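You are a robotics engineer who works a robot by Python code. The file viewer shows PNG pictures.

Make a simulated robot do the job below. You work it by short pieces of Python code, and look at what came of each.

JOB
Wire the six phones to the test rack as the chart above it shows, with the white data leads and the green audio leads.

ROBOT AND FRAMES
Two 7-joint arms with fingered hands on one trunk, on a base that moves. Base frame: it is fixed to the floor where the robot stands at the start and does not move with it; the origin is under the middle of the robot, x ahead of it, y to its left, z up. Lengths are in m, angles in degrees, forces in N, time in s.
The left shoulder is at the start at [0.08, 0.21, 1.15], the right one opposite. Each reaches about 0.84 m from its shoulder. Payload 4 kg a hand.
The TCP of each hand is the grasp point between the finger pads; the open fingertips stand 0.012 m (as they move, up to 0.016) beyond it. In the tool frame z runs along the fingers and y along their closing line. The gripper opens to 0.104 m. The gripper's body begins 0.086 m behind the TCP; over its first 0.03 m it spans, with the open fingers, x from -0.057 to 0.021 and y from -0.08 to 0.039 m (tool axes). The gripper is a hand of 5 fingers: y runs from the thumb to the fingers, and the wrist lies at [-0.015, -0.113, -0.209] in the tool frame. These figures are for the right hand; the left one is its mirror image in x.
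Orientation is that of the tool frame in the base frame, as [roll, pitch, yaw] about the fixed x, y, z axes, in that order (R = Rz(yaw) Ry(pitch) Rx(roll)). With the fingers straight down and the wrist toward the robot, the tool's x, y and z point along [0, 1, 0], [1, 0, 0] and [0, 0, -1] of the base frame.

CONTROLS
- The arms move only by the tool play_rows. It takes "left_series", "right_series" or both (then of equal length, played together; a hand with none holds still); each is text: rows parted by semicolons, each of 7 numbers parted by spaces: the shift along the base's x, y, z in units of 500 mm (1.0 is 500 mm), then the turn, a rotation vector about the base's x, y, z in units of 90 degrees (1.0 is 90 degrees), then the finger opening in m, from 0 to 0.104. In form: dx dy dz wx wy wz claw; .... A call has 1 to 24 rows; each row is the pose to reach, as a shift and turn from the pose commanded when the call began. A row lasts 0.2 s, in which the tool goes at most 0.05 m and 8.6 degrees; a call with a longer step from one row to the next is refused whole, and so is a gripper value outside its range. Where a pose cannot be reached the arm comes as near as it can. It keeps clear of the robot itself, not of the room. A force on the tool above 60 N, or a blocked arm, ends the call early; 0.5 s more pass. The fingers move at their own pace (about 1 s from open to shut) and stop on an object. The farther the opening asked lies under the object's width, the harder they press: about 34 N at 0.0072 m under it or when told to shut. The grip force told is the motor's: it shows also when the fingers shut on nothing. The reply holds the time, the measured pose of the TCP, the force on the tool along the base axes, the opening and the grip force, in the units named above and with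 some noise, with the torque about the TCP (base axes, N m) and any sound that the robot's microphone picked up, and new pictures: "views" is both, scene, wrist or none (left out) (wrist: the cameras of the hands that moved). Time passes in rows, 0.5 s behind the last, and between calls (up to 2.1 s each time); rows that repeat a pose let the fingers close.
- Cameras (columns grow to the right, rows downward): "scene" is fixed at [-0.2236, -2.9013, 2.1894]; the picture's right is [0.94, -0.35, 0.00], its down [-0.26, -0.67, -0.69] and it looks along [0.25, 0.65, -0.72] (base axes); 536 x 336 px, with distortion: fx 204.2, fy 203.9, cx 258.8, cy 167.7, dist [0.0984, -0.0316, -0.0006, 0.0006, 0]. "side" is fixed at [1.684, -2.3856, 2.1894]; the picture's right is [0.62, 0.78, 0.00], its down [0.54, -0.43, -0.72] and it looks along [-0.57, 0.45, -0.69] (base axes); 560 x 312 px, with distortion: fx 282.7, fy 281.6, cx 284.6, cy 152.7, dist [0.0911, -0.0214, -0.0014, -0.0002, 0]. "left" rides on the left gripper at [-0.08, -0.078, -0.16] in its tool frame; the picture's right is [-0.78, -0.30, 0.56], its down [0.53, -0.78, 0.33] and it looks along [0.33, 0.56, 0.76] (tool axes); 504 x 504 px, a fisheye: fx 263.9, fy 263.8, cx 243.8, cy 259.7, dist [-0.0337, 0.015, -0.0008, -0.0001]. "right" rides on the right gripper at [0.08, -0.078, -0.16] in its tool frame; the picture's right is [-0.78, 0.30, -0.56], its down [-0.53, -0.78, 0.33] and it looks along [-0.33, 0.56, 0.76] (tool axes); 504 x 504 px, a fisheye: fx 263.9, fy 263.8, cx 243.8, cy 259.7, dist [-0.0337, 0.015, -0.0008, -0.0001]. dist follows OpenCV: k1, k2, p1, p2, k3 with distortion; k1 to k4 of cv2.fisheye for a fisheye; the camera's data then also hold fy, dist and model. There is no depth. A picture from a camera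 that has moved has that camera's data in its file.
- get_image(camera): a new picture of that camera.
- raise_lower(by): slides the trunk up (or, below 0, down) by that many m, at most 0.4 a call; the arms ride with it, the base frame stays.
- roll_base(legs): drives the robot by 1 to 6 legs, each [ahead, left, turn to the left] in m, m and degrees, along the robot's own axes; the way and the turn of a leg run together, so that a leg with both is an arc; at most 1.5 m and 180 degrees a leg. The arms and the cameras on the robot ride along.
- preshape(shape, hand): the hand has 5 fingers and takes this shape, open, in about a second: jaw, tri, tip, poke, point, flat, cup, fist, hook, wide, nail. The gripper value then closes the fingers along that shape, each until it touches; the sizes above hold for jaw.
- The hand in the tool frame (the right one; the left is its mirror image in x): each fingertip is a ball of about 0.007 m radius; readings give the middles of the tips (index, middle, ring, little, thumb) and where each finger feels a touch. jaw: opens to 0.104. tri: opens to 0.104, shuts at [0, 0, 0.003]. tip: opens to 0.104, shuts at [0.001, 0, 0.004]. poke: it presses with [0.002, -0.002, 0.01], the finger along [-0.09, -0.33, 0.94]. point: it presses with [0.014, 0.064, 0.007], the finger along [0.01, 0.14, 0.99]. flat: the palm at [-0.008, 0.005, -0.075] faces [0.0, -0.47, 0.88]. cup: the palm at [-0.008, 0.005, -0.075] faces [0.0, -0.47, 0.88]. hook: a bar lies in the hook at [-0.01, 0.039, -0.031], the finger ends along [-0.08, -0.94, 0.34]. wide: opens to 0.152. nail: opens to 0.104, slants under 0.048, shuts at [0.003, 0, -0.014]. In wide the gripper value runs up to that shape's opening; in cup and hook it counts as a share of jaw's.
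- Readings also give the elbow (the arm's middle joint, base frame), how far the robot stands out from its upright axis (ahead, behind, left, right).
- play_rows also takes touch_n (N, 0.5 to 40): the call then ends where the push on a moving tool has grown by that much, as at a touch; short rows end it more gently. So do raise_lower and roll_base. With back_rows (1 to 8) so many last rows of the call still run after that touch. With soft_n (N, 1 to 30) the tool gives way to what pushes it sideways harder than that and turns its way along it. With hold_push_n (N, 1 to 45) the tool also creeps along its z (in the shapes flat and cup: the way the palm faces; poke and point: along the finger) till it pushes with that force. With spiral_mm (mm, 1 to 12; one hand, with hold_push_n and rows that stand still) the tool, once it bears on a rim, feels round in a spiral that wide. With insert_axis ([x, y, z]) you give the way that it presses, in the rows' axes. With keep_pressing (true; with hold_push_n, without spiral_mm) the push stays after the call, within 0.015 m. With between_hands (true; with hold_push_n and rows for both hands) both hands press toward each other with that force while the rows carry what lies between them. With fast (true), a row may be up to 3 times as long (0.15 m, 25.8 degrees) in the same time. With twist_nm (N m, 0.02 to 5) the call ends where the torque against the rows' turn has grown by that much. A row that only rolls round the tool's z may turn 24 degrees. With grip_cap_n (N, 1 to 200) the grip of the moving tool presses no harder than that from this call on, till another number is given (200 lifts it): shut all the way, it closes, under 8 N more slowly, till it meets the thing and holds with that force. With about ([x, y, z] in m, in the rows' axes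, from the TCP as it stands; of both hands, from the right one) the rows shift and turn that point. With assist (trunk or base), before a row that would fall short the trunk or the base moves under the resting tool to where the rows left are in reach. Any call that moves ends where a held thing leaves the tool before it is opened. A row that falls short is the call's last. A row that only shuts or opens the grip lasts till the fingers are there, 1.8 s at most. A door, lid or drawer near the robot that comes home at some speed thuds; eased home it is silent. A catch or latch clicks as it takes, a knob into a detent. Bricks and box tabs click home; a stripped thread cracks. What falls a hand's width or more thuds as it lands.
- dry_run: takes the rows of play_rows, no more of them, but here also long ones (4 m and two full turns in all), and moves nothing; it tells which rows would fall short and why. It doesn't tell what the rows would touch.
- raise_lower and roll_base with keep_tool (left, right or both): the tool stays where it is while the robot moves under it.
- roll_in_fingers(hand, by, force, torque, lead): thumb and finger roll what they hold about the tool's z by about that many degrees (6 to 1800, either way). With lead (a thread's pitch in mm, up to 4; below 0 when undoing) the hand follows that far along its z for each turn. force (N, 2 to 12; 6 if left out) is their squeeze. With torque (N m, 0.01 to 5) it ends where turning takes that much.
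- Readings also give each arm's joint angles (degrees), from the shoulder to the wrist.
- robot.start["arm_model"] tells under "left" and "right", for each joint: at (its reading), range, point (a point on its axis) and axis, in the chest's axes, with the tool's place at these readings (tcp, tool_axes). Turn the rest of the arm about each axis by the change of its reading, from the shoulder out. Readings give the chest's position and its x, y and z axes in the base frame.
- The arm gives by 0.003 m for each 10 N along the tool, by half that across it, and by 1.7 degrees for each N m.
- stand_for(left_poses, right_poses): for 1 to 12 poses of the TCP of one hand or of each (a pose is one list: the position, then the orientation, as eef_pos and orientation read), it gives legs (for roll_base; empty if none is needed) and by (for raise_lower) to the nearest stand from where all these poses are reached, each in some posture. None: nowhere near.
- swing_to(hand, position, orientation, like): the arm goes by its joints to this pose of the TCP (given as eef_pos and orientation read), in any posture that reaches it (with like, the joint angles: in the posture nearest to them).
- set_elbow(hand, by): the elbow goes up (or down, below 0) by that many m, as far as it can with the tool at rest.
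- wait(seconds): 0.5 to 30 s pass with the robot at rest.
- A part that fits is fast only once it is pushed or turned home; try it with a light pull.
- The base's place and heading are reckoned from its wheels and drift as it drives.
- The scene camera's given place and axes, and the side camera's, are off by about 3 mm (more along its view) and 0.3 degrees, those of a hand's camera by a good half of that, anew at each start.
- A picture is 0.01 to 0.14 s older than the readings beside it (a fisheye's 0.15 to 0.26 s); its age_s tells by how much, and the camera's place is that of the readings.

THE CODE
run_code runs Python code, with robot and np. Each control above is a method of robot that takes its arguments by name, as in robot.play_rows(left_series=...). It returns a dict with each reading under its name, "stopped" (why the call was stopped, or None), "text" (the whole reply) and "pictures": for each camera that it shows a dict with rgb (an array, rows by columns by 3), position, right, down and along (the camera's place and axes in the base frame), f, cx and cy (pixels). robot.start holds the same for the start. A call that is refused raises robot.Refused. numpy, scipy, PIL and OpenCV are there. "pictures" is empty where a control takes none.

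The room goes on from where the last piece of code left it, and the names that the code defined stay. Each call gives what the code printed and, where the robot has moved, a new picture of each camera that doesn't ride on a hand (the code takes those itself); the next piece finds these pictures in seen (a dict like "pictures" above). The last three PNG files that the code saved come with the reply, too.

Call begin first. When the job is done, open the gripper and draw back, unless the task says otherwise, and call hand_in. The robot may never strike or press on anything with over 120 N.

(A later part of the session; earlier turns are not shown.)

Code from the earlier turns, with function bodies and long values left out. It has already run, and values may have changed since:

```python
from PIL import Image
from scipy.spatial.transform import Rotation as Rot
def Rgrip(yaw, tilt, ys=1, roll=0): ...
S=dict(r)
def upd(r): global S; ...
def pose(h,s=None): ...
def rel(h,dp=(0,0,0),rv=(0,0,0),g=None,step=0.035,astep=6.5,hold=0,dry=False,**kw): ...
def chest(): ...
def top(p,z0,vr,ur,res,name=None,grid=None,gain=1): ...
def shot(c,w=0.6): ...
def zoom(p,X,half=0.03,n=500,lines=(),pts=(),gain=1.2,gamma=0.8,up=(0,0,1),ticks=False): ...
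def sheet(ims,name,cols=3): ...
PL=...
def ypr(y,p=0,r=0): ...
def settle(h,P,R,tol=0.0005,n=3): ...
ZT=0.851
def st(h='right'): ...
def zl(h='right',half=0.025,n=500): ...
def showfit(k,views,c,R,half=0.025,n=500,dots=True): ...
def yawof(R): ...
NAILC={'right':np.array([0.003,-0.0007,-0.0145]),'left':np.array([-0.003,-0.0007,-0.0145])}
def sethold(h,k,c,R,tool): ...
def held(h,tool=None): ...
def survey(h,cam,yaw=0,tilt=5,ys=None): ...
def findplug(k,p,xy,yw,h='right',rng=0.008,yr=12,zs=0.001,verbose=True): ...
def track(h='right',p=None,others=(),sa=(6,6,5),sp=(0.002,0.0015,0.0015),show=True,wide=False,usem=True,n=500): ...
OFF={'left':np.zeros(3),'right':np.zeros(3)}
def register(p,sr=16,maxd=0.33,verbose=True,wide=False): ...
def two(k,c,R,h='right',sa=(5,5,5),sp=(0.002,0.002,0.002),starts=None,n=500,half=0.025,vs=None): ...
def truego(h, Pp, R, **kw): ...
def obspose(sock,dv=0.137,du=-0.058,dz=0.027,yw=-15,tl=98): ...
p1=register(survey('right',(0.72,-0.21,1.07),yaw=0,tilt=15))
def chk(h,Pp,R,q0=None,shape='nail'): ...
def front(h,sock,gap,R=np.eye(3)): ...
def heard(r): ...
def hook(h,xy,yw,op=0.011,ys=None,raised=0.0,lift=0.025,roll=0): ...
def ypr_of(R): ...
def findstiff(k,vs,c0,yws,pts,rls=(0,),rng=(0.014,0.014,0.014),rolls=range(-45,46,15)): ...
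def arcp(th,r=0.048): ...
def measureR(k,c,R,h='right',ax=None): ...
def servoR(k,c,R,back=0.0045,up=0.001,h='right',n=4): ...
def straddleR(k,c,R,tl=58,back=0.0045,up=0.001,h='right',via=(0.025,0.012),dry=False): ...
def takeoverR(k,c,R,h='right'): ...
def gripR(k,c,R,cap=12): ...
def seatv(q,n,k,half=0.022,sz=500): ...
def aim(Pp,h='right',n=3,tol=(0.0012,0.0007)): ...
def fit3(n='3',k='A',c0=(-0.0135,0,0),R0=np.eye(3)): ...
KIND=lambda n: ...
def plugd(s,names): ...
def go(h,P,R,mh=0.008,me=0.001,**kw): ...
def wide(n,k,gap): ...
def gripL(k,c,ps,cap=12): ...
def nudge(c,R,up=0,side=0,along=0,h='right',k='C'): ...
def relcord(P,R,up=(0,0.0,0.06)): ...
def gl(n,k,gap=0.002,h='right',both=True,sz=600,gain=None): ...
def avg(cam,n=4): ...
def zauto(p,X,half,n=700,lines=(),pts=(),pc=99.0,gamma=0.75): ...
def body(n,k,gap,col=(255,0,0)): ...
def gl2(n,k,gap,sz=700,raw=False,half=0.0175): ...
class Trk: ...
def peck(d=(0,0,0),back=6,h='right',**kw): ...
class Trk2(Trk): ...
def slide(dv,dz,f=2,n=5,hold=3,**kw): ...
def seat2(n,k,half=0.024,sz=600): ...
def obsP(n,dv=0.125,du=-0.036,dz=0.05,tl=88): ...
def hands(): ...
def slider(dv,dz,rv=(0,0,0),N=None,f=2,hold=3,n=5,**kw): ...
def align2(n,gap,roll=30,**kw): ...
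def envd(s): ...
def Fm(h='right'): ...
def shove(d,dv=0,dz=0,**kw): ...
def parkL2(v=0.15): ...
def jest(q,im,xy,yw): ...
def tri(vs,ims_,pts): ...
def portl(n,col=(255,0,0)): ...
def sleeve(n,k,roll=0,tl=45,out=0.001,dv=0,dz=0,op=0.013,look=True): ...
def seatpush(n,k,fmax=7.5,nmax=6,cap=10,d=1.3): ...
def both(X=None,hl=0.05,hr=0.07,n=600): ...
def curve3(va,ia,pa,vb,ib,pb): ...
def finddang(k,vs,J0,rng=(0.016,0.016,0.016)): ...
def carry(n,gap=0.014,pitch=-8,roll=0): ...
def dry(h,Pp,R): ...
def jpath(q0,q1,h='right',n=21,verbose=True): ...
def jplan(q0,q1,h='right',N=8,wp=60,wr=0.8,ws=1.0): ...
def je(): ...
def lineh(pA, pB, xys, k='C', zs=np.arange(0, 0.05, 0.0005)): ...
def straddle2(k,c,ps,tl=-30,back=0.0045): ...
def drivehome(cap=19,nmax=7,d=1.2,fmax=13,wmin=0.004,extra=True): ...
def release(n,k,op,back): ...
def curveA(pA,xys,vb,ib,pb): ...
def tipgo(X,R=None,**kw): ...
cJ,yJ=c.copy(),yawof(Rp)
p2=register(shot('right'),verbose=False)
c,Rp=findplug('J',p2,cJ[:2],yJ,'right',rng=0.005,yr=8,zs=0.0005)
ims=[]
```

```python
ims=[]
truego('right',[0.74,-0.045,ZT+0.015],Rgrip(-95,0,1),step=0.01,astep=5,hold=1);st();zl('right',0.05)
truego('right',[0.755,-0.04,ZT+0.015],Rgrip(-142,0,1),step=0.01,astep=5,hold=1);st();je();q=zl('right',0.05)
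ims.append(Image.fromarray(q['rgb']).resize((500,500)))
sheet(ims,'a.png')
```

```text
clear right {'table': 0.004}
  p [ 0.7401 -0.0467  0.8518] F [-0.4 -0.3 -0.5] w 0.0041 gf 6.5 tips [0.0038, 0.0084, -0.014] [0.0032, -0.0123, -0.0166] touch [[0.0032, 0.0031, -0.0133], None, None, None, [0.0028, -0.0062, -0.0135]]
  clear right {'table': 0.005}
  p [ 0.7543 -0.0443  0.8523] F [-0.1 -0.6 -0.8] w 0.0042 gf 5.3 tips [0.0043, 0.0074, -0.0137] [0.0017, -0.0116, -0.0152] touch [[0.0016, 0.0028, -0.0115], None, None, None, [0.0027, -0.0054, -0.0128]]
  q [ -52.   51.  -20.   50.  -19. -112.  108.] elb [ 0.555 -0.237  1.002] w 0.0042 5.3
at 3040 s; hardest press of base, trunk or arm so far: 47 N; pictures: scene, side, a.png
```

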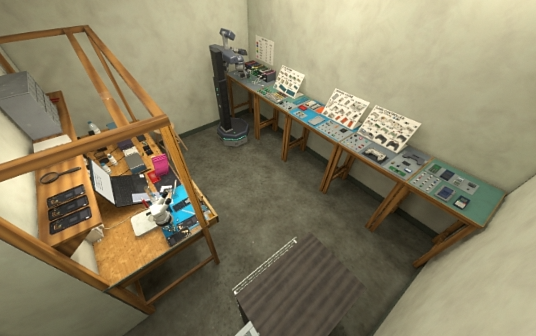

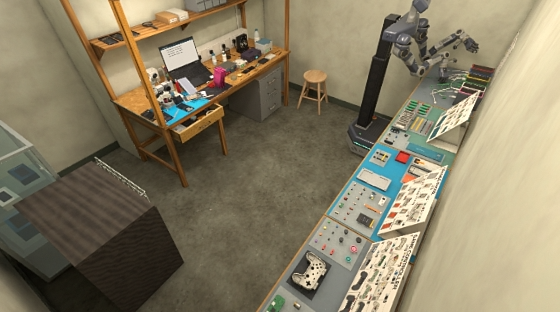

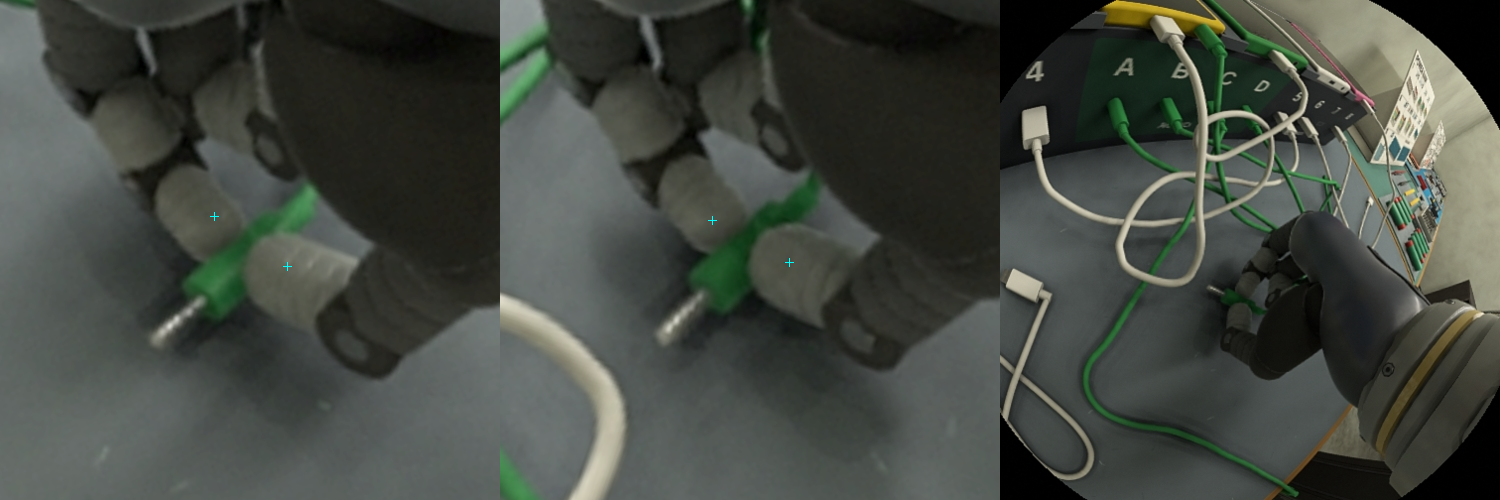

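```python
ims=[]
rel('right',[0,0,-0.014],step=0.002,touch_n=2);st()
rel('right',g=0.012,hold=2);zl('right',0.05)
rel('right',g=0.02,hold=2);zl('right',0.05);st()
rel('right',[0,0,0.03],step=0.008);q=zl('right',0.06);
truego('right',[0.73,-0.03,ZT+0.08],Rgrip(-100,0,1),step=0.02)
p1=register(survey('right',(0.70,-0.03,1.11),yaw=0,tilt=10))
sheet(ims,'b.png');top(p1,ZT+0.003,(-0.24,0.1),(0.64,0.92),0.0003,'a.png',0.02,gain=1.2)
```

```text
STOPPED: stopped in row 6 (right hand): the force on the tool changed by as much as was asked; the commanded pose now lies on the row's line, as far along as the tool got
  p [ 0.7552 -0.0433  0.8426] F [-0.3  0.4 -0.8] w 0.0047 gf 5.6 tips [0.0043, 0.0074, -0.0137] [0.0017, -0.0116, -0.0152] touch [[0.0007, 0.0023, -0.0117], None, None, None, [0.003, -0.0059, -0.0138]]
  p [ 0.7535 -0.0436  0.8448] F [0.2 0.1 0. ] w 0.0199 gf 0.1 tips [0.0035, 0.0172, -0.0141] [0.0017, -0.0185, -0.0146] touch None
reg right 2 0 dTCP mm [-1.   0.6  1.9] drot [ 0.01 -0.   -0.  ] med 0.3
at 3053 s; hardest press of base, trunk or arm so far: 47 N; pictures: scene, side, b.png, a.png
```

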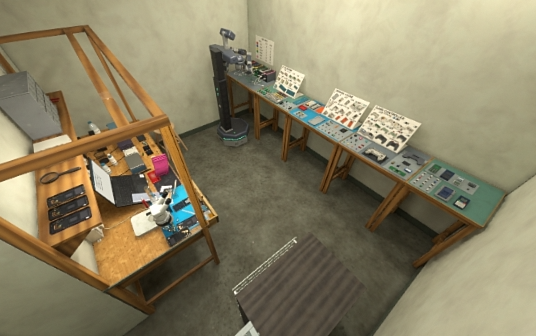

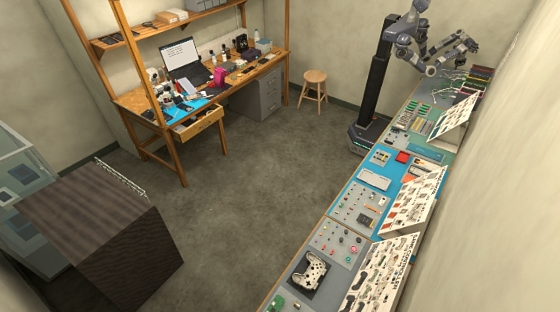

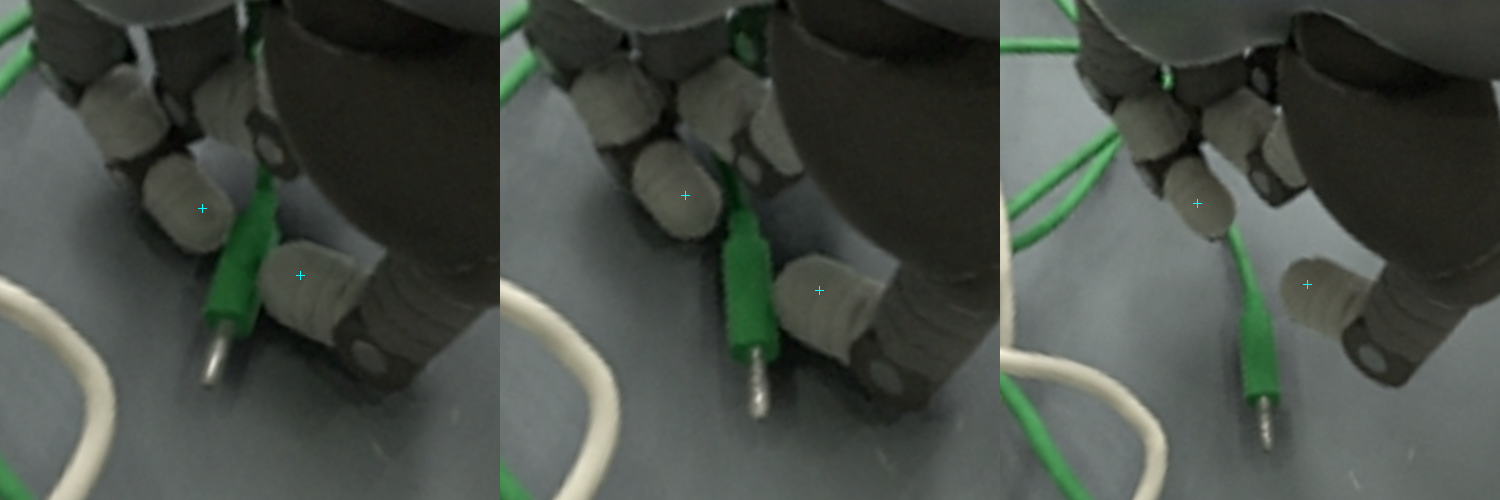

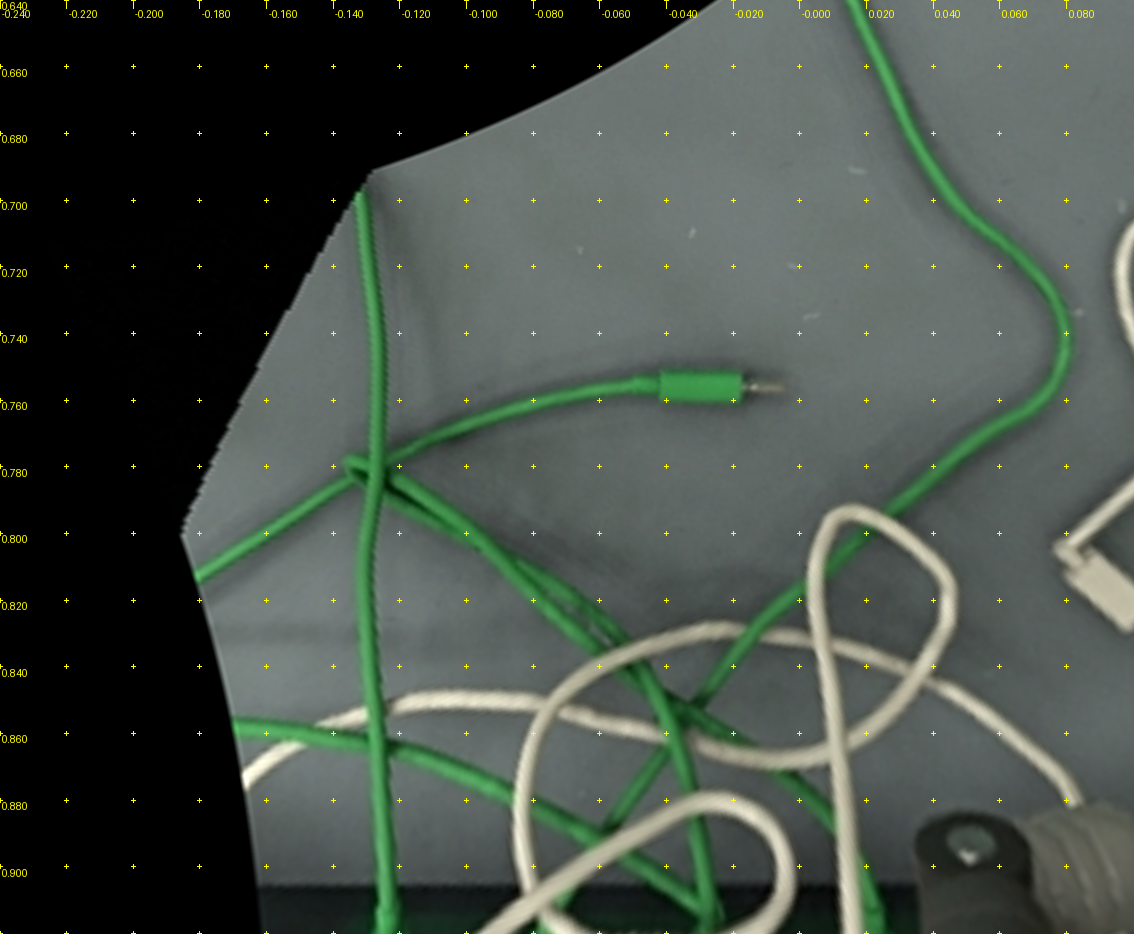

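```python
ims=[]
c,Rp=findplug('J',p1,(0.756,-0.029),90,'right',rng=0.006,yr=8,zs=0.0005);ims+=showfit('J',[p1],c,Rp);cJ,yJ=c.copy(),yawof(Rp)
truego('right',[0.74,-0.03,ZT+0.09],Rgrip(30,0,1),g=0.018,step=0.02);je()
for y in (60,70,78,85): dry('right',[0.755,-0.032,ZT+0.007],Rgrip(y,0,1))
truego('right',[0.75,-0.032,ZT+0.07],Rgrip(65,0,1),g=0.018,step=0.02,hold=1);je();st()
q=register(shot('right'),verbose=False);print(q['ok'],OFF['right']);ims.append(Image.fromarray(q['rgb']).resize((500,500)))
q2=shot('left');ims.append(zoom(q2,[0.78,-0.03,0.9],0.1,500))
sheet(ims,'a.png')
```

```text
fit J c [ 0.7554 -0.03    0.8555] ypr [89.5  1.6 -0. ] score 22.6 inl 52 / 75
  q [-21.  54. -30.  61.  61. -95. -65.] elb [ 0.631 -0.331  1.019] w 0.019 0.0
[0.755, -0.032, 0.858] every row is in reach {'table': -0.003, 'plugs': 0.024}
[0.755, -0.032, 0.858] every row is in reach {'table': -0.003, 'plugs': 0.02}
[0.755, -0.032, 0.858] right hand would fall short: row 8 (row 8: joint 4 at its end (1 is at the shoulder); short by 0.004 m and 2.0 degrees; the last pose is in reach with the trunk moved by -0.05 m; with assist the robot {'table': -0.003, 'plugs': 0.018}
[0.755, -0.032, 0.858] right hand would fall short: row 9 (row 9: joint 4 at its end (1 is at the shoulder); short by 0.011 m and 6.0 degrees; the last pose is in reach with the trunk moved by -0.1 m; with assist the robot  {'table': -0.003, 'plugs': 0.018}
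  q [ -30.   68.  -34.   30.   67. -105. -104.] elb [ 0.651 -0.279  1.08 ] w 0.019 0.0
  p [ 0.7517 -0.031   0.9066] F [-0.3 -0.9  0.4] w 0.019 gf 0.0 tips [0.0033, 0.0162, -0.014] [0.0021, -0.0174, -0.0156] touch None
False [-0.0005  0.0004  0.001 ]
at 3057 s; hardest press of base, trunk or arm so far: 47 N; pictures: scene, side, a.png
```

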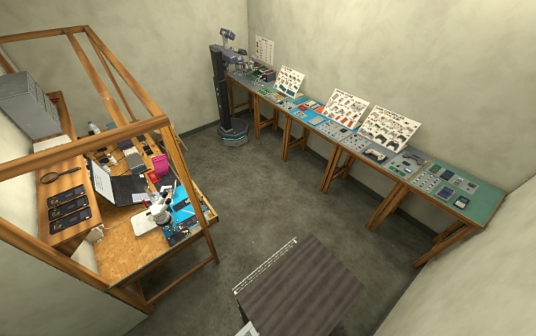

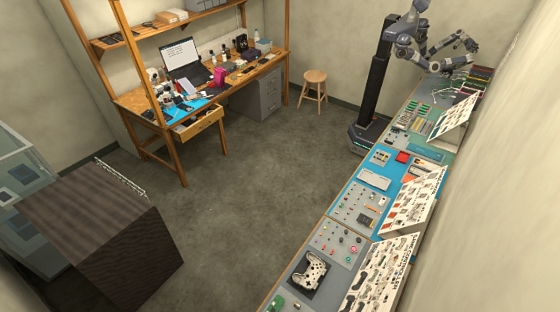

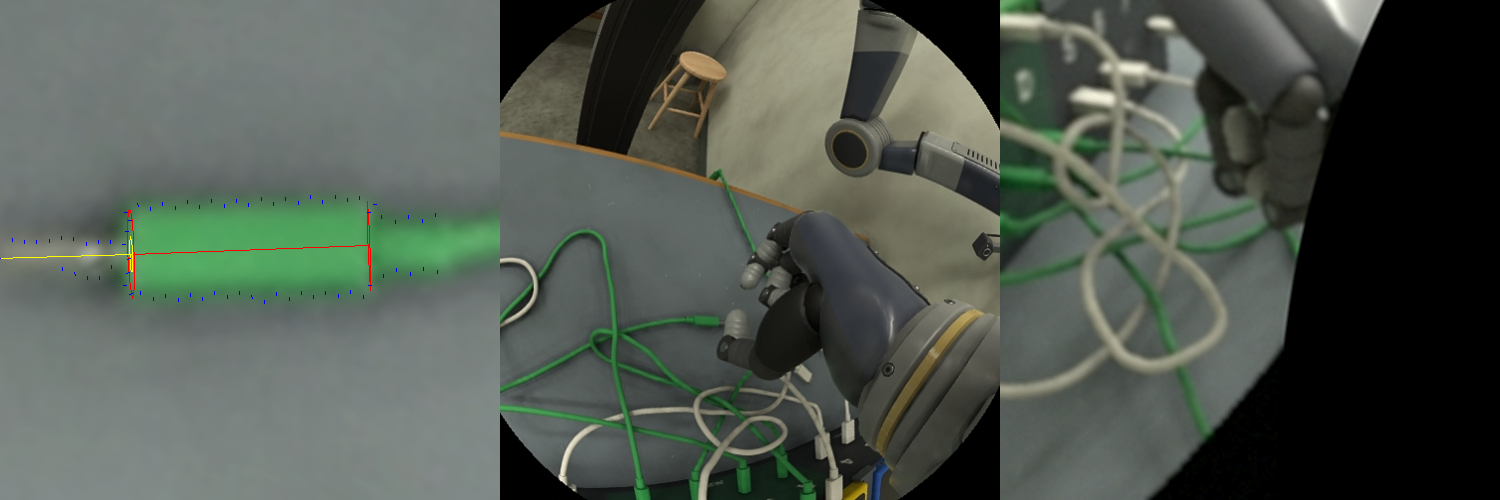

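```python
def pickM(k,xy,yw,hy,h='right',back=0.003,op=0.009,ys=1):
    # as pickN, but hand yaw hy may differ from plug yaw yw; does not close
    def hov(c,y,zh):
        R=Rgrip(hy,0,ys);b=np.r_[c[:2],0]-ypr(y)@[back,0,0];b[2]=ZT+zh;go(h,b-R@NAILC[h],R,g=PL[k]['W']+op,hold=1,step=0.012);return b-R@NAILC[h],R
    P,R=hov(np.array(xy),yw,0.024);settle(h,P,R,0.001,1)
    p=shot(h);c,Rp=findplug(k,p,xy,yw,h,rng=0.005,yr=8);ims.extend(showfit(k,[p],c,Rp))
    hov(c,yawof(Rp),0.017);r=rel(h,[0,0,-0.02],step=0.002,touch_n=3);st(h)
    p=shot(h);c,Rp=findplug(k,p,c[:2],yawof(Rp),h,rng=0.004,yr=4,zs=0.0015);ims.extend(showfit(k,[p],c,Rp))
    P,R=p['tool'];e=(c-ypr(yawof(Rp))@[back,0,0]-P)@R-NAILC[h];print('  offset in tool mm',(e*1e3).round(1),'plug yaw',round(yawof(Rp),1));return c,Rp
ims=[]
c,Rp=pickM('J',cJ[:2],yJ,70);je();zl('right',0.04);sheet(ims,'a.png')
```

```text
clear right {'table': 0.015}
fit J c [ 0.757  -0.0316  0.8558] ypr [88.6  0.8  0. ] score 21.5 inl 42 / 56
  clear right {'table': 0.008}
STOPPED: stopped in row 7 (right hand): the force on the tool changed by as much as was asked; the commanded pose now lies on the row's line, as far along as the tool got
  p [ 0.7578 -0.0314  0.8446] F [ 0.5 -0.7  1.3] w 0.0178 gf 0.0 tips [0.0033, 0.0162, -0.014] [0.0021, -0.0174, -0.0156] touch [[0.0064, 0.0125, -0.0069], None, None, None, None]
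fit J c [ 0.7575 -0.0315  0.8557] ypr [89.5  2.4  0.1] score 23.7 inl 50 / 67
  offset in tool mm [-0.3 -0.5  2.3] plug yaw 89.5
  q [ -35.   71.  -35.   10.   65.  -99. -121.] elb [ 0.642 -0.258  1.092] w 0.0175 0.0
at 3064 s; hardest press of base, trunk or arm so far: 47 N; pictures: scene, side, a.png
```

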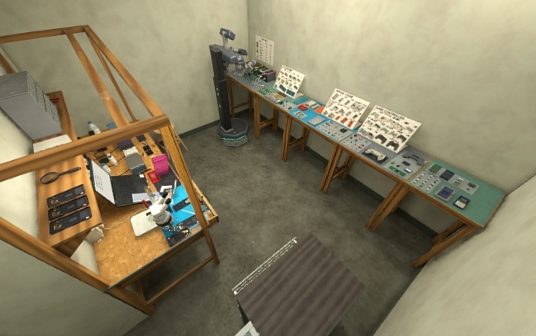

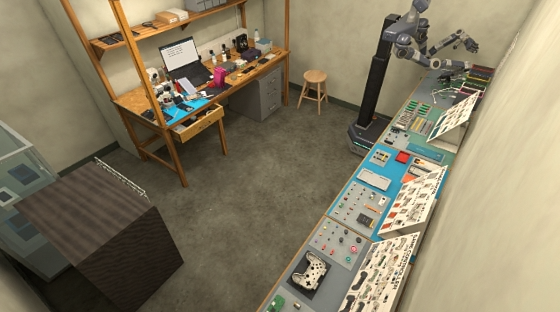

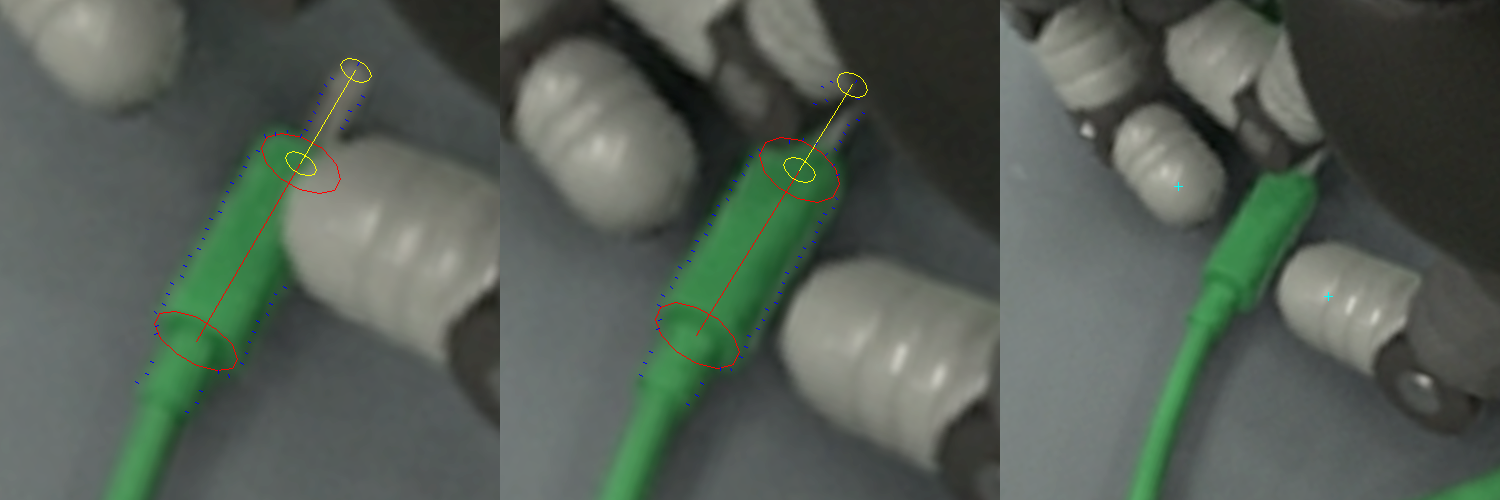

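```python
ims=[]
rel('right',hold=2,hold_push_n=3)
rel('right',g=0,hold=4,hold_push_n=3,grip_cap_n=5);st()
p=shot('right');c,Rp=findplug('J',p,c[:2],76,'right',rng=0.003,yr=16,zs=0.0015);ims+=showfit('J',[p],c,Rp);sethold('right','J',c,Rp,p['tool'])
rel('right',[0,0,0.018],step=0.005,hold=1);rel('right',hold=2,grip_cap_n=8);st()
c,R=track('right',wide=True);print(ypr_of(R))
sheet(ims,'a.png')
```

```text
p [ 0.7556 -0.0308  0.8433] F [-0.2  0.2  2.1] w 0.007 gf 4.8 tips [0.0042, 0.0095, -0.0158] [0.0031, -0.0115, -0.016] touch [[0.0028, 0.0073, -0.0098], None, None, None, [0.0037, -0.0063, -0.0138]]
fit J c [ 0.7579 -0.0334  0.8565] ypr [79.1  0.6  0.1] score 18.8 inl 36 / 48
  p [ 0.7571 -0.0314  0.8598] F [-0.4 -0.1 -0.2] w 0.0048 gf 8.2 tips [0.0037, 0.0084, -0.0142] [0.0019, -0.0114, -0.0162] touch [[0.0021, 0.0028, -0.0107], None, None, None, [0.0045, -0.0051, -0.0122]]
fit J c [ 0.7582 -0.0341  0.8734] ypr [79.3 -4.  -0. ] score 17.0 inl 32 / 42
   in tool mm [  2.2  -1.9 -13.6] nose [ 0.763  -0.009   0.8752]
[79.3 -4.  -0. ]
at 3070 s; hardest press of base, trunk or arm so far: 47 N; pictures: scene, side, a.png
```

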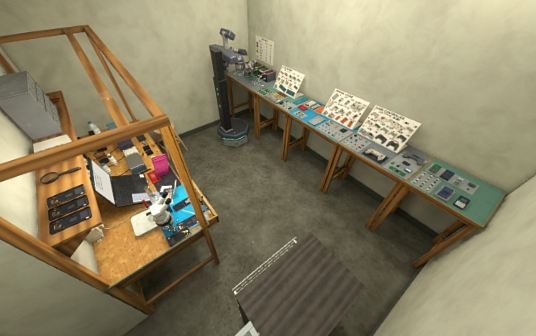

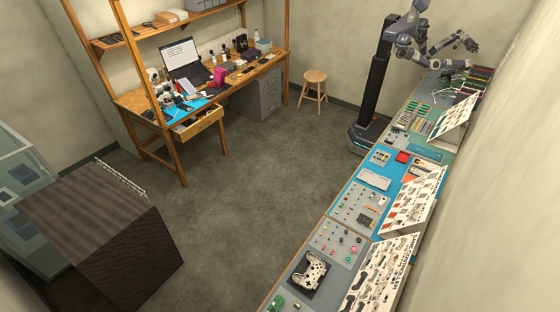

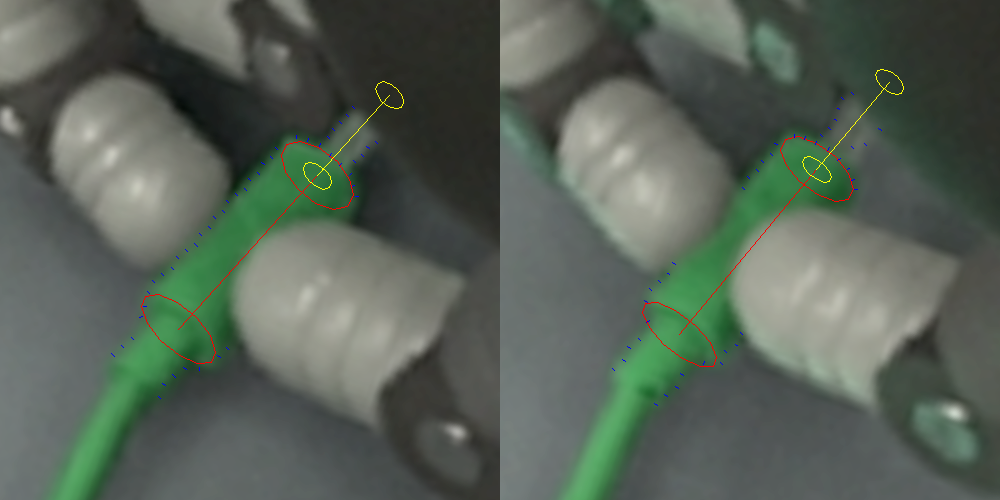

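```python
ims=[]
def fullv(h='right',n=600):
    q=shot(h,0.5);ims.append(Image.fromarray(q['rgb']).resize((n,n)));return q
truego('right',[0.74,-0.06,0.925],Rgrip(65,0,1),step=0.01,hold=1);st();fullv()
truego('right',[0.75,-0.105,0.975],Rgrip(50,0,1),step=0.01,hold=1);st();q=fullv()
sheet(ims,'b.png',2);ims=[]
c,R=track('right',p=q,wide=True);print(ypr_of(R));sheet(ims,'a.png')
```

```text
clear right {'table': 0.02}
  p [ 0.7415 -0.0571  0.9087] F [-0.8 -0.2 -0.2] w 0.0044 gf 8.1 tips [0.0037, 0.0084, -0.0142] [0.0019, -0.0114, -0.0162] touch [[0.0028, 0.003, -0.0122], None, None, None, [0.0033, -0.005, -0.0132]]
  p [ 0.7517 -0.102   0.9611] F [-0.6  0.9 -0.3] w 0.0043 gf 8.2 tips [0.0037, 0.0084, -0.0142] [0.0019, -0.0114, -0.0162] touch [[0.0017, 0.0032, -0.0121], None, None, None, [0.0033, -0.0051, -0.0132]]
fit J c [ 0.7523 -0.1053  0.975 ] ypr [ 59.4 -11.8  -0.5] score 17.5 inl 34 / 42
   in tool mm [  2.5  -2.9 -14.1] nose [ 0.765  -0.0837  0.9803]
[ 59.4 -11.8  -0.5]
at 3075 s; hardest press of base, trunk or arm so far: 47 N; pictures: scene, side, b.png, a.png
```

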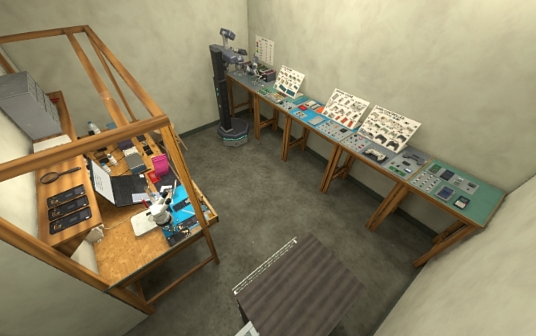

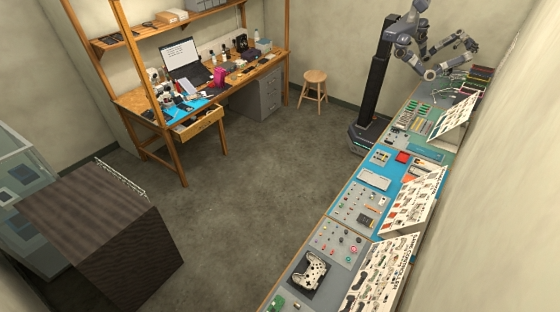

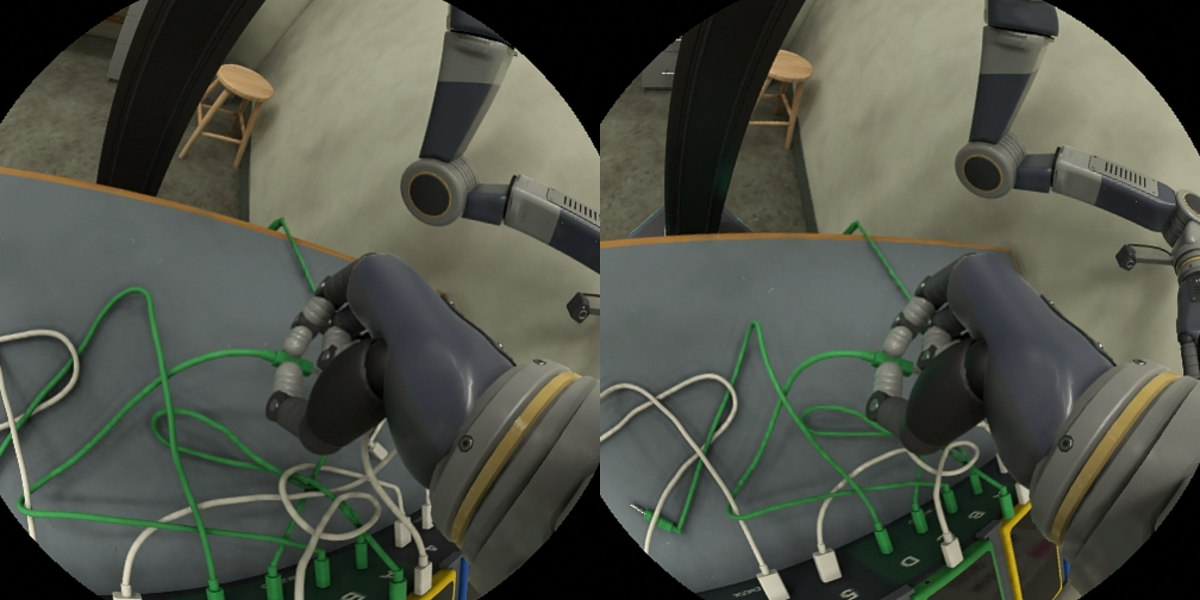

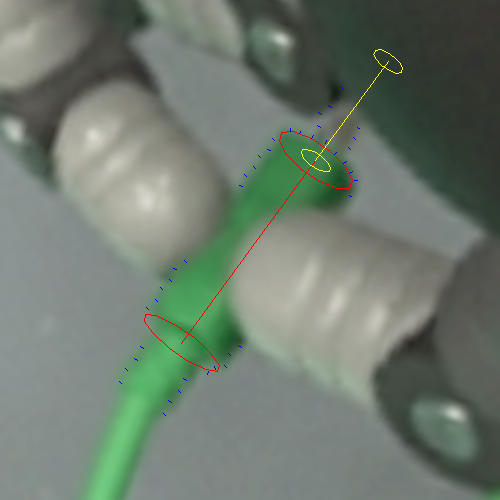

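```python
ims=[]
rel('right',hold=2,grip_cap_n=10);st()
truego('right',[0.785,-0.125,0.972],Rgrip(22,0,1,10),step=0.01,astep=5,hold=1);st()
truego('right',[0.81,-0.122,0.968],Rgrip(-3,0,1,25),step=0.01,astep=5,hold=1);st();q=fullv(n=500);q=register(q,verbose=False)
c,R=track('right',p=q,wide=True);print(ypr_of(R),q['ok']);sheet(ims,'a.png')
for gap in (0.025,0.006,-0.011):
    x=R[:,0];Q=Rot.align_vectors([[1,0,0]],[x])[0].as_matrix();P,Rt=front('right','greenJ',gap,Q@R);r0=ypr_of(Rt@Rgrip(0,0,1).T)[2];P,Rt=front('right','greenJ',gap,ypr(0,0,32-r0)@Q@R)
    print(gap,ypr_of(Rt@Rgrip(0,0,1).T));chk('right',P+Rt@NAILC['right'],Rt,np.array(S['right_joint angles'],float))
```

```text
p [ 0.7517 -0.1016  0.9609] F [ 0.2 -0.  -0. ] w 0.0027 gf 10.1 tips [0.0046, 0.0068, -0.0139] [0.0024, -0.0092, -0.015] touch [[0.0017, 0.0032, -0.0109], None, None, None, [0.003, -0.0053, -0.0117]]
  p [ 0.7878 -0.1235  0.9563] F [ 0.4 -0.4 -0.3] w 0.0021 gf 9.9 tips [0.0038, 0.0066, -0.0126] [0.0024, -0.0092, -0.015] touch [[0.0021, 0.0031, -0.0112], None, None, None, [0.0027, -0.0056, -0.0106]]
  p [ 0.8134 -0.1156  0.9541] F [-0.2 -0.3 -0.1] w 0.0021 gf 10.1 tips [0.0038, 0.0066, -0.0126] [0.0024, -0.0092, -0.015] touch [[0.0025, 0.0026, -0.0105], None, None, None, [0.0031, -0.0063, -0.011]]
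fit J c [ 0.8108 -0.1235  0.9667] ypr [ -8.4 -21.8  27.2] score 14.9 inl 26 / 37
   in tool mm [  2.8  -2.1 -14.7] nose [ 0.8343 -0.127   0.9762]
[ -8.4 -21.8  27.2] True
0.025 [ 7.8 21.2 32.5]
right e 0.0 m 26.9 [ -3.  58. -29.  35.  95. -88. -67.] elb [ 0.65 -0.4   1.03] {'rack': -0.008, 'plugs': 0.008}
0.006 [ 7.8 21.2 32.5]
right e 0.0 m 22.8 [ -6.  63. -24.  25.  92. -90. -72.] elb [ 0.67 -0.39  1.06] {'rack': -0.008, 'plugs': -0.002}
-0.011 [ 7.8 21.2 32.5]
right e 0.0 m 8.8 [ -9.  70. -17.  11.  86. -91. -78.] elb [ 0.68 -0.37  1.09] {'rack': -0.009, 'plugs': -0.003}
at 3080 s; hardest press of base, trunk or arm so far: 47 N; pictures: scene, side, a.png
```

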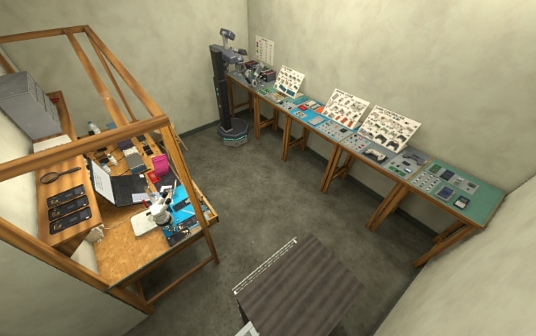

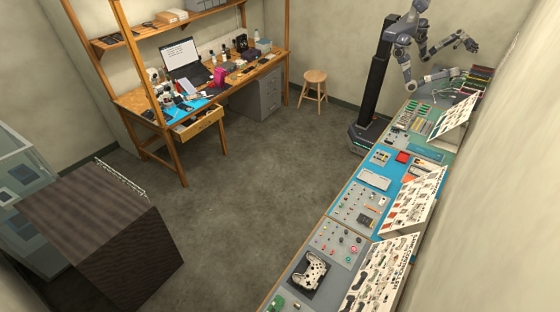

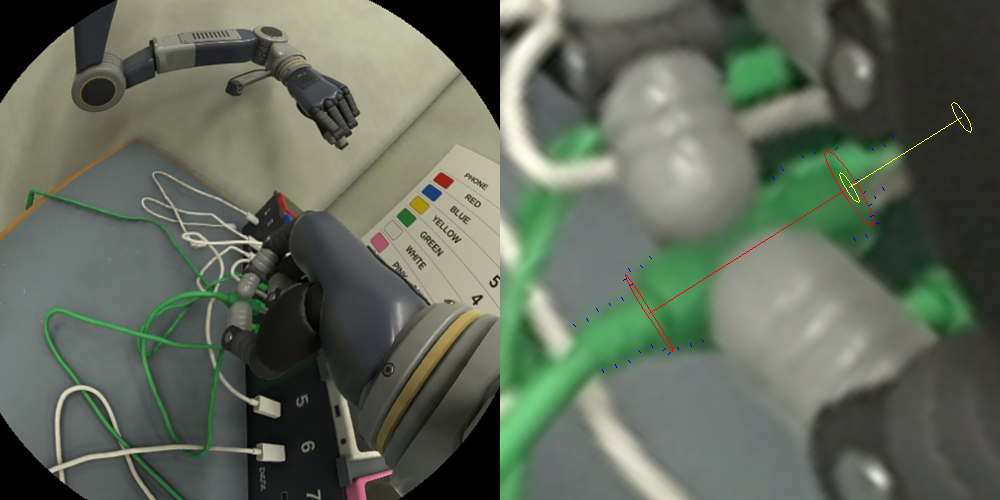

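```python
ims=[]
Pl,Rl=obspose('greenJ',dv=0.14,du=-0.075,dz=0.05,tl=88);go('left',Pl+[-0.015,0.03,0.015],Rl);go('left',Pl,Rl,hold=1);print(hands());st()
c,R=two('J',None,None,starts=[((0,0,0),(0,a,0)) for a in (-10,0,10)],half=0.03);print(ypr_of(R))
upd(robot.wait(seconds=5))
c,R=two('J',None,None,half=0.03);print(ypr_of(R));st()
ims.append(zoom(two.vs[1],c+[-0.02,0,-0.03],0.09,500))
sheet(ims,'a.png')
```

```text
0.023
  p [ 0.8131 -0.1159  0.9541] F [-0.5 -0.6  0.2] w 0.0015 gf 10.2 tips [0.0053, 0.0069, -0.0132] [0.0033, -0.0103, -0.0144] touch [[0.0035, 0.0034, -0.0108], None, None, None, [0.0039, -0.005, -0.0113]]
fit J c [ 0.8101 -0.124   0.9668] ypr [-14.1 -27.   29.6] score 24.2 inl 32 / 57
   nose [ 0.8322 -0.1295  0.9784] in tool [  3.6  -2.1 -14.8]
[-14.1 -27.   29.6]
fit J c [ 0.8101 -0.1238  0.9672] ypr [-17.3 -25.2  30.9] score 22.3 inl 40 / 56
   nose [ 0.8323 -0.1307  0.9781] in tool [  3.5  -1.8 -15.2]
[-17.3 -25.2  30.9]
  p [ 0.8132 -0.1159  0.9541] F [-0.1 -0.   0. ] w 0.0018 gf 10.0 tips [0.0042, 0.0066, -0.0128] [0.0031, -0.0101, -0.0143] touch [[0.0036, 0.0031, -0.011], None, None, None, [0.0027, -0.0051, -0.0104]]
at 3092 s; hardest press of base, trunk or arm so far: 47 N; pictures: scene, side, a.png
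```

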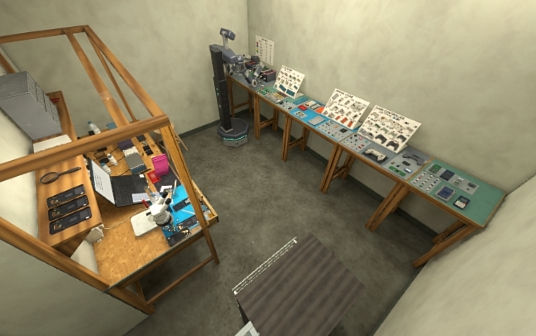

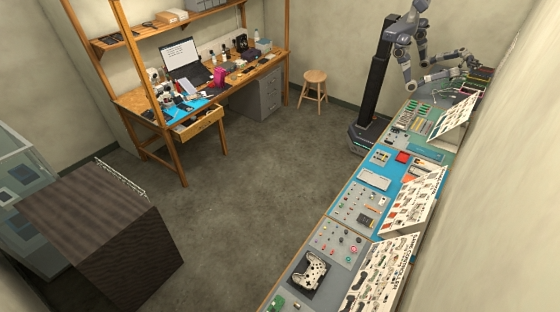

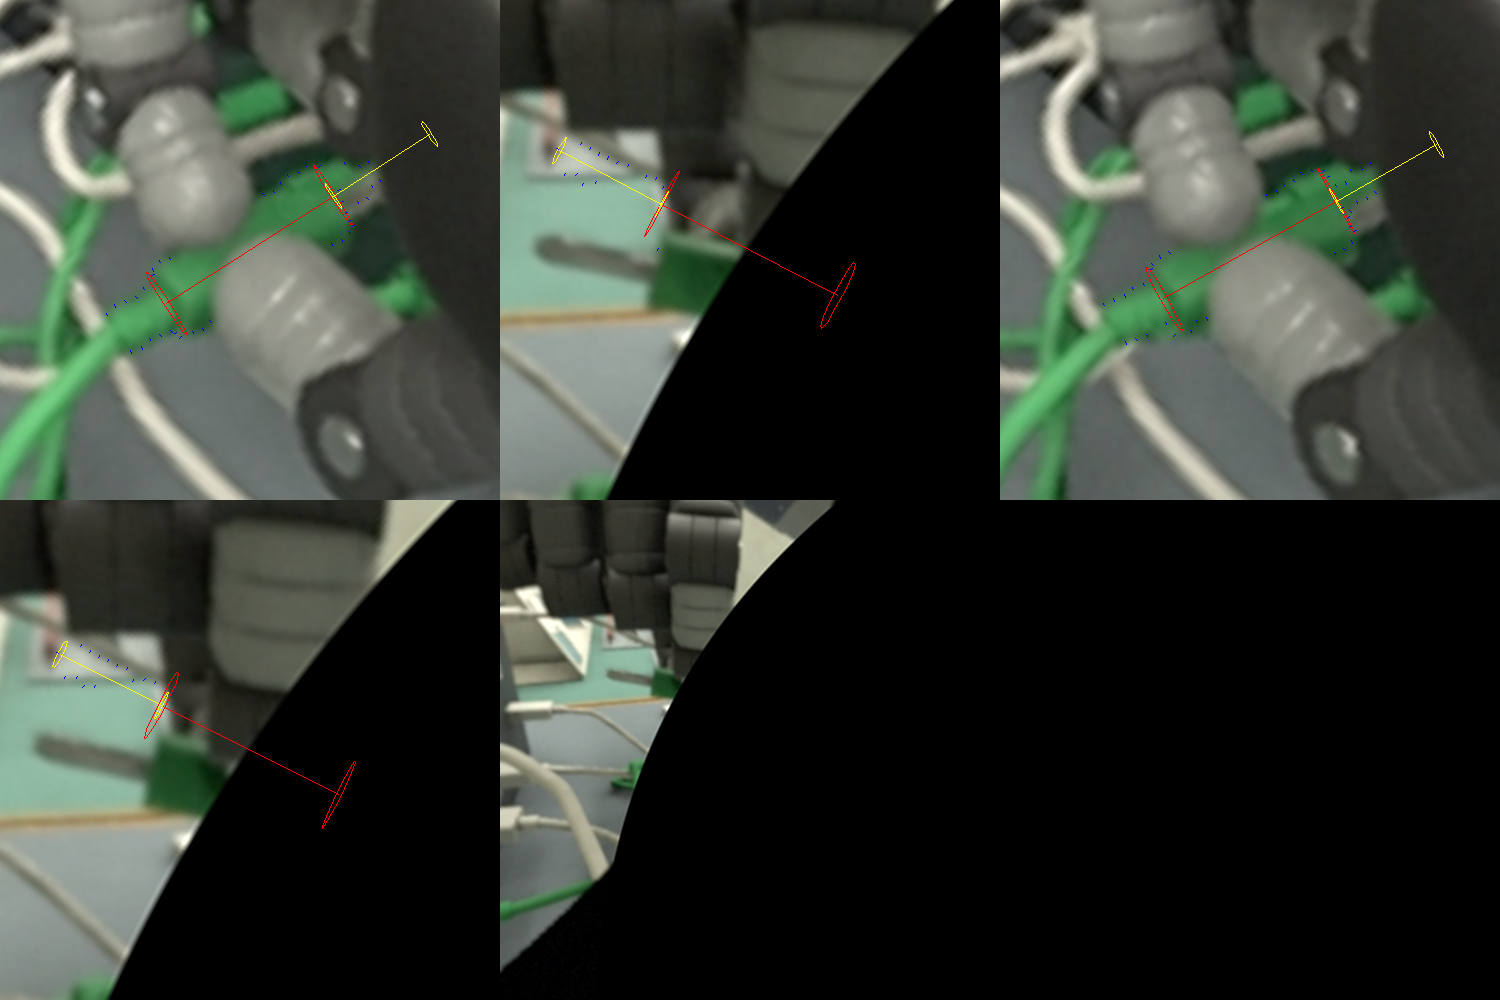

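```python
ims=[]
rel('right',hold=1,grip_cap_n=5.5);st()
vs=two.vs;P,Rt=vs[0]['tool'];print([v['ok'] for v in vs],OFF)
c0=P+Rt@[0.002,-0.001,-0.009]
c,R=two('J',c0,ypr(0,-10,25),vs=vs,starts=[((0,0,0),(0,0,a)) for a in (-8,0,8)],half=0.03);print(ypr_of(R))
sheet(ims,'a.png')
```

```text
p [ 0.8132 -0.1159  0.9541] F [ 0.1  0.2 -0.1] w 0.0023 gf 6.1 tips [0.0042, 0.0066, -0.0128] [0.0031, -0.0101, -0.0143] touch [[0.003, 0.0034, -0.0107], None, None, None, [0.0018, -0.0055, -0.0107]]
[True, False] {'left': array([-0.0018,  0.0025, -0.0005]), 'right': array([0.0007, 0.    , 0.0003])}
fit J c [ 0.8131 -0.12    0.9619] ypr [-6.6 -9.9 34.1] score 19.6 inl 33 / 50
   nose [ 0.8382 -0.1229  0.9662] in tool [ 0.7 -0.5 -8.7]
[-6.6 -9.9 34.1]
at 3093 s; hardest press of base, trunk or arm so far: 47 N; pictures: scene, side, a.png
```

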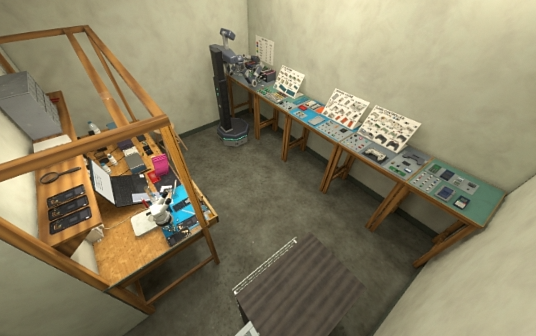

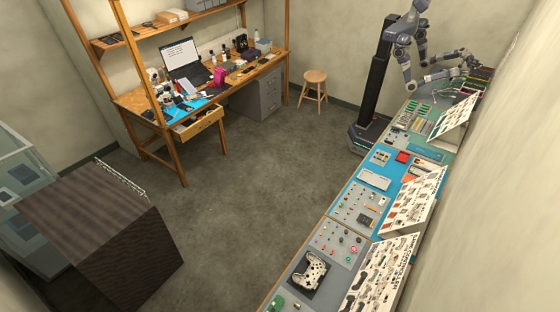

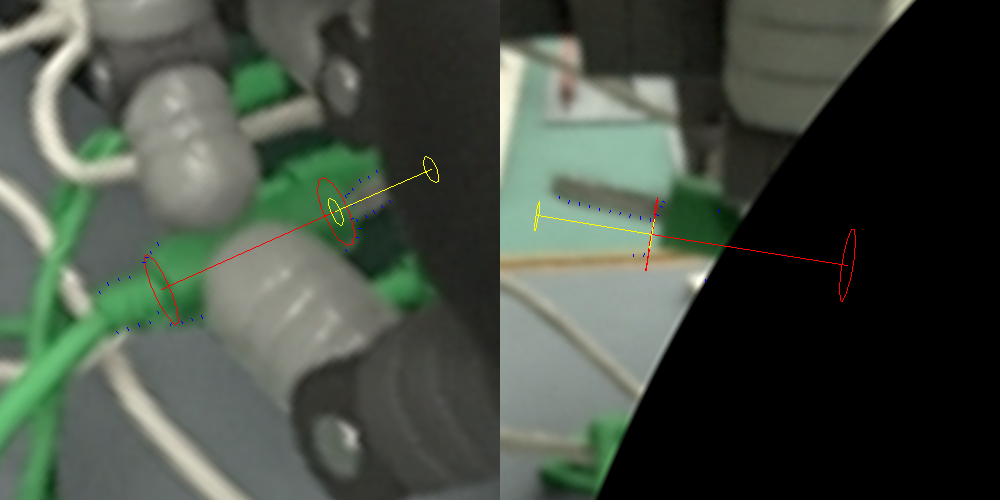

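```python
ims=[]
P,Rt=pose('right');sethold('right','J',P+Rt@[0.0015,-0.001,-0.0098],ypr(-6,-11,25),(P,Rt))
def alignp(n,gap,roll):
    c,R=held('right');Q=Rot.align_vectors([[1,0,0]],[R[:,0]])[0].as_matrix();P,Rt=front('right',n,gap,Q@R);r0=ypr_of(Rt@Rgrip(0,0,1).T)[2];return front('right',n,gap,ypr(0,0,roll-r0)@Q@R)
for gap in (0.02,0.003,-0.008):
    P,Rt=alignp('greenJ',gap,32);print(gap,ypr_of(Rt@Rgrip(0,0,1).T));chk('right',P+Rt@NAILC['right'],Rt,np.array(S['right_joint angles'],float))
Pl,Rl=obspose('greenJ',dv=0.142,du=-0.042,dz=0.05,tl=88);go('left',Pl,Rl,hold=1)
align2('greenJ',0.02,roll=30);print(hands())
gl2('greenJ','J',0.02,half=0.035,sz=600);sheet(ims,'a.png')
```

```text
0.02 [ 4.3 10.7 32.1]
right e 0.0 m 33.2 [  1.  53. -30.  48.  92. -82. -69.] elb [ 0.64 -0.42  1.02] {'rack': 0.005, 'plugs': 0.014}
0.003 [ 4.3 10.7 32.1]
right e 0.0 m 32.2 [ -1.  56. -27.  41.  91. -83. -72.] elb [ 0.65 -0.41  1.03] {'rack': 0.004, 'plugs': 0.003}
-0.008 [ 4.3 10.7 32.1]
right e 0.0 m 31.5 [ -3.  59. -25.  36.  91. -84. -74.] elb [ 0.65 -0.4   1.04] {'rack': -0.001, 'plugs': 0.003}
  hand ypr [ 3.9 10.8 30.1]
  clear right {'rack': 0.006, 'plugs': 0.014}
0.024
  reg True True
  p [ 0.8625 -0.1112  0.9546] F [-0.4  0.3 -0.4] w 0.0022 gf 5.1 tips [0.0042, 0.0066, -0.0128] [0.0026, -0.0102, -0.0152] touch [[0.0023, 0.0032, -0.0107], None, None, None, [0.0021, -0.005, -0.0113]]
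at 3097 s; hardest press of base, trunk or arm so far: 47 N; pictures: scene, side, a.png
```

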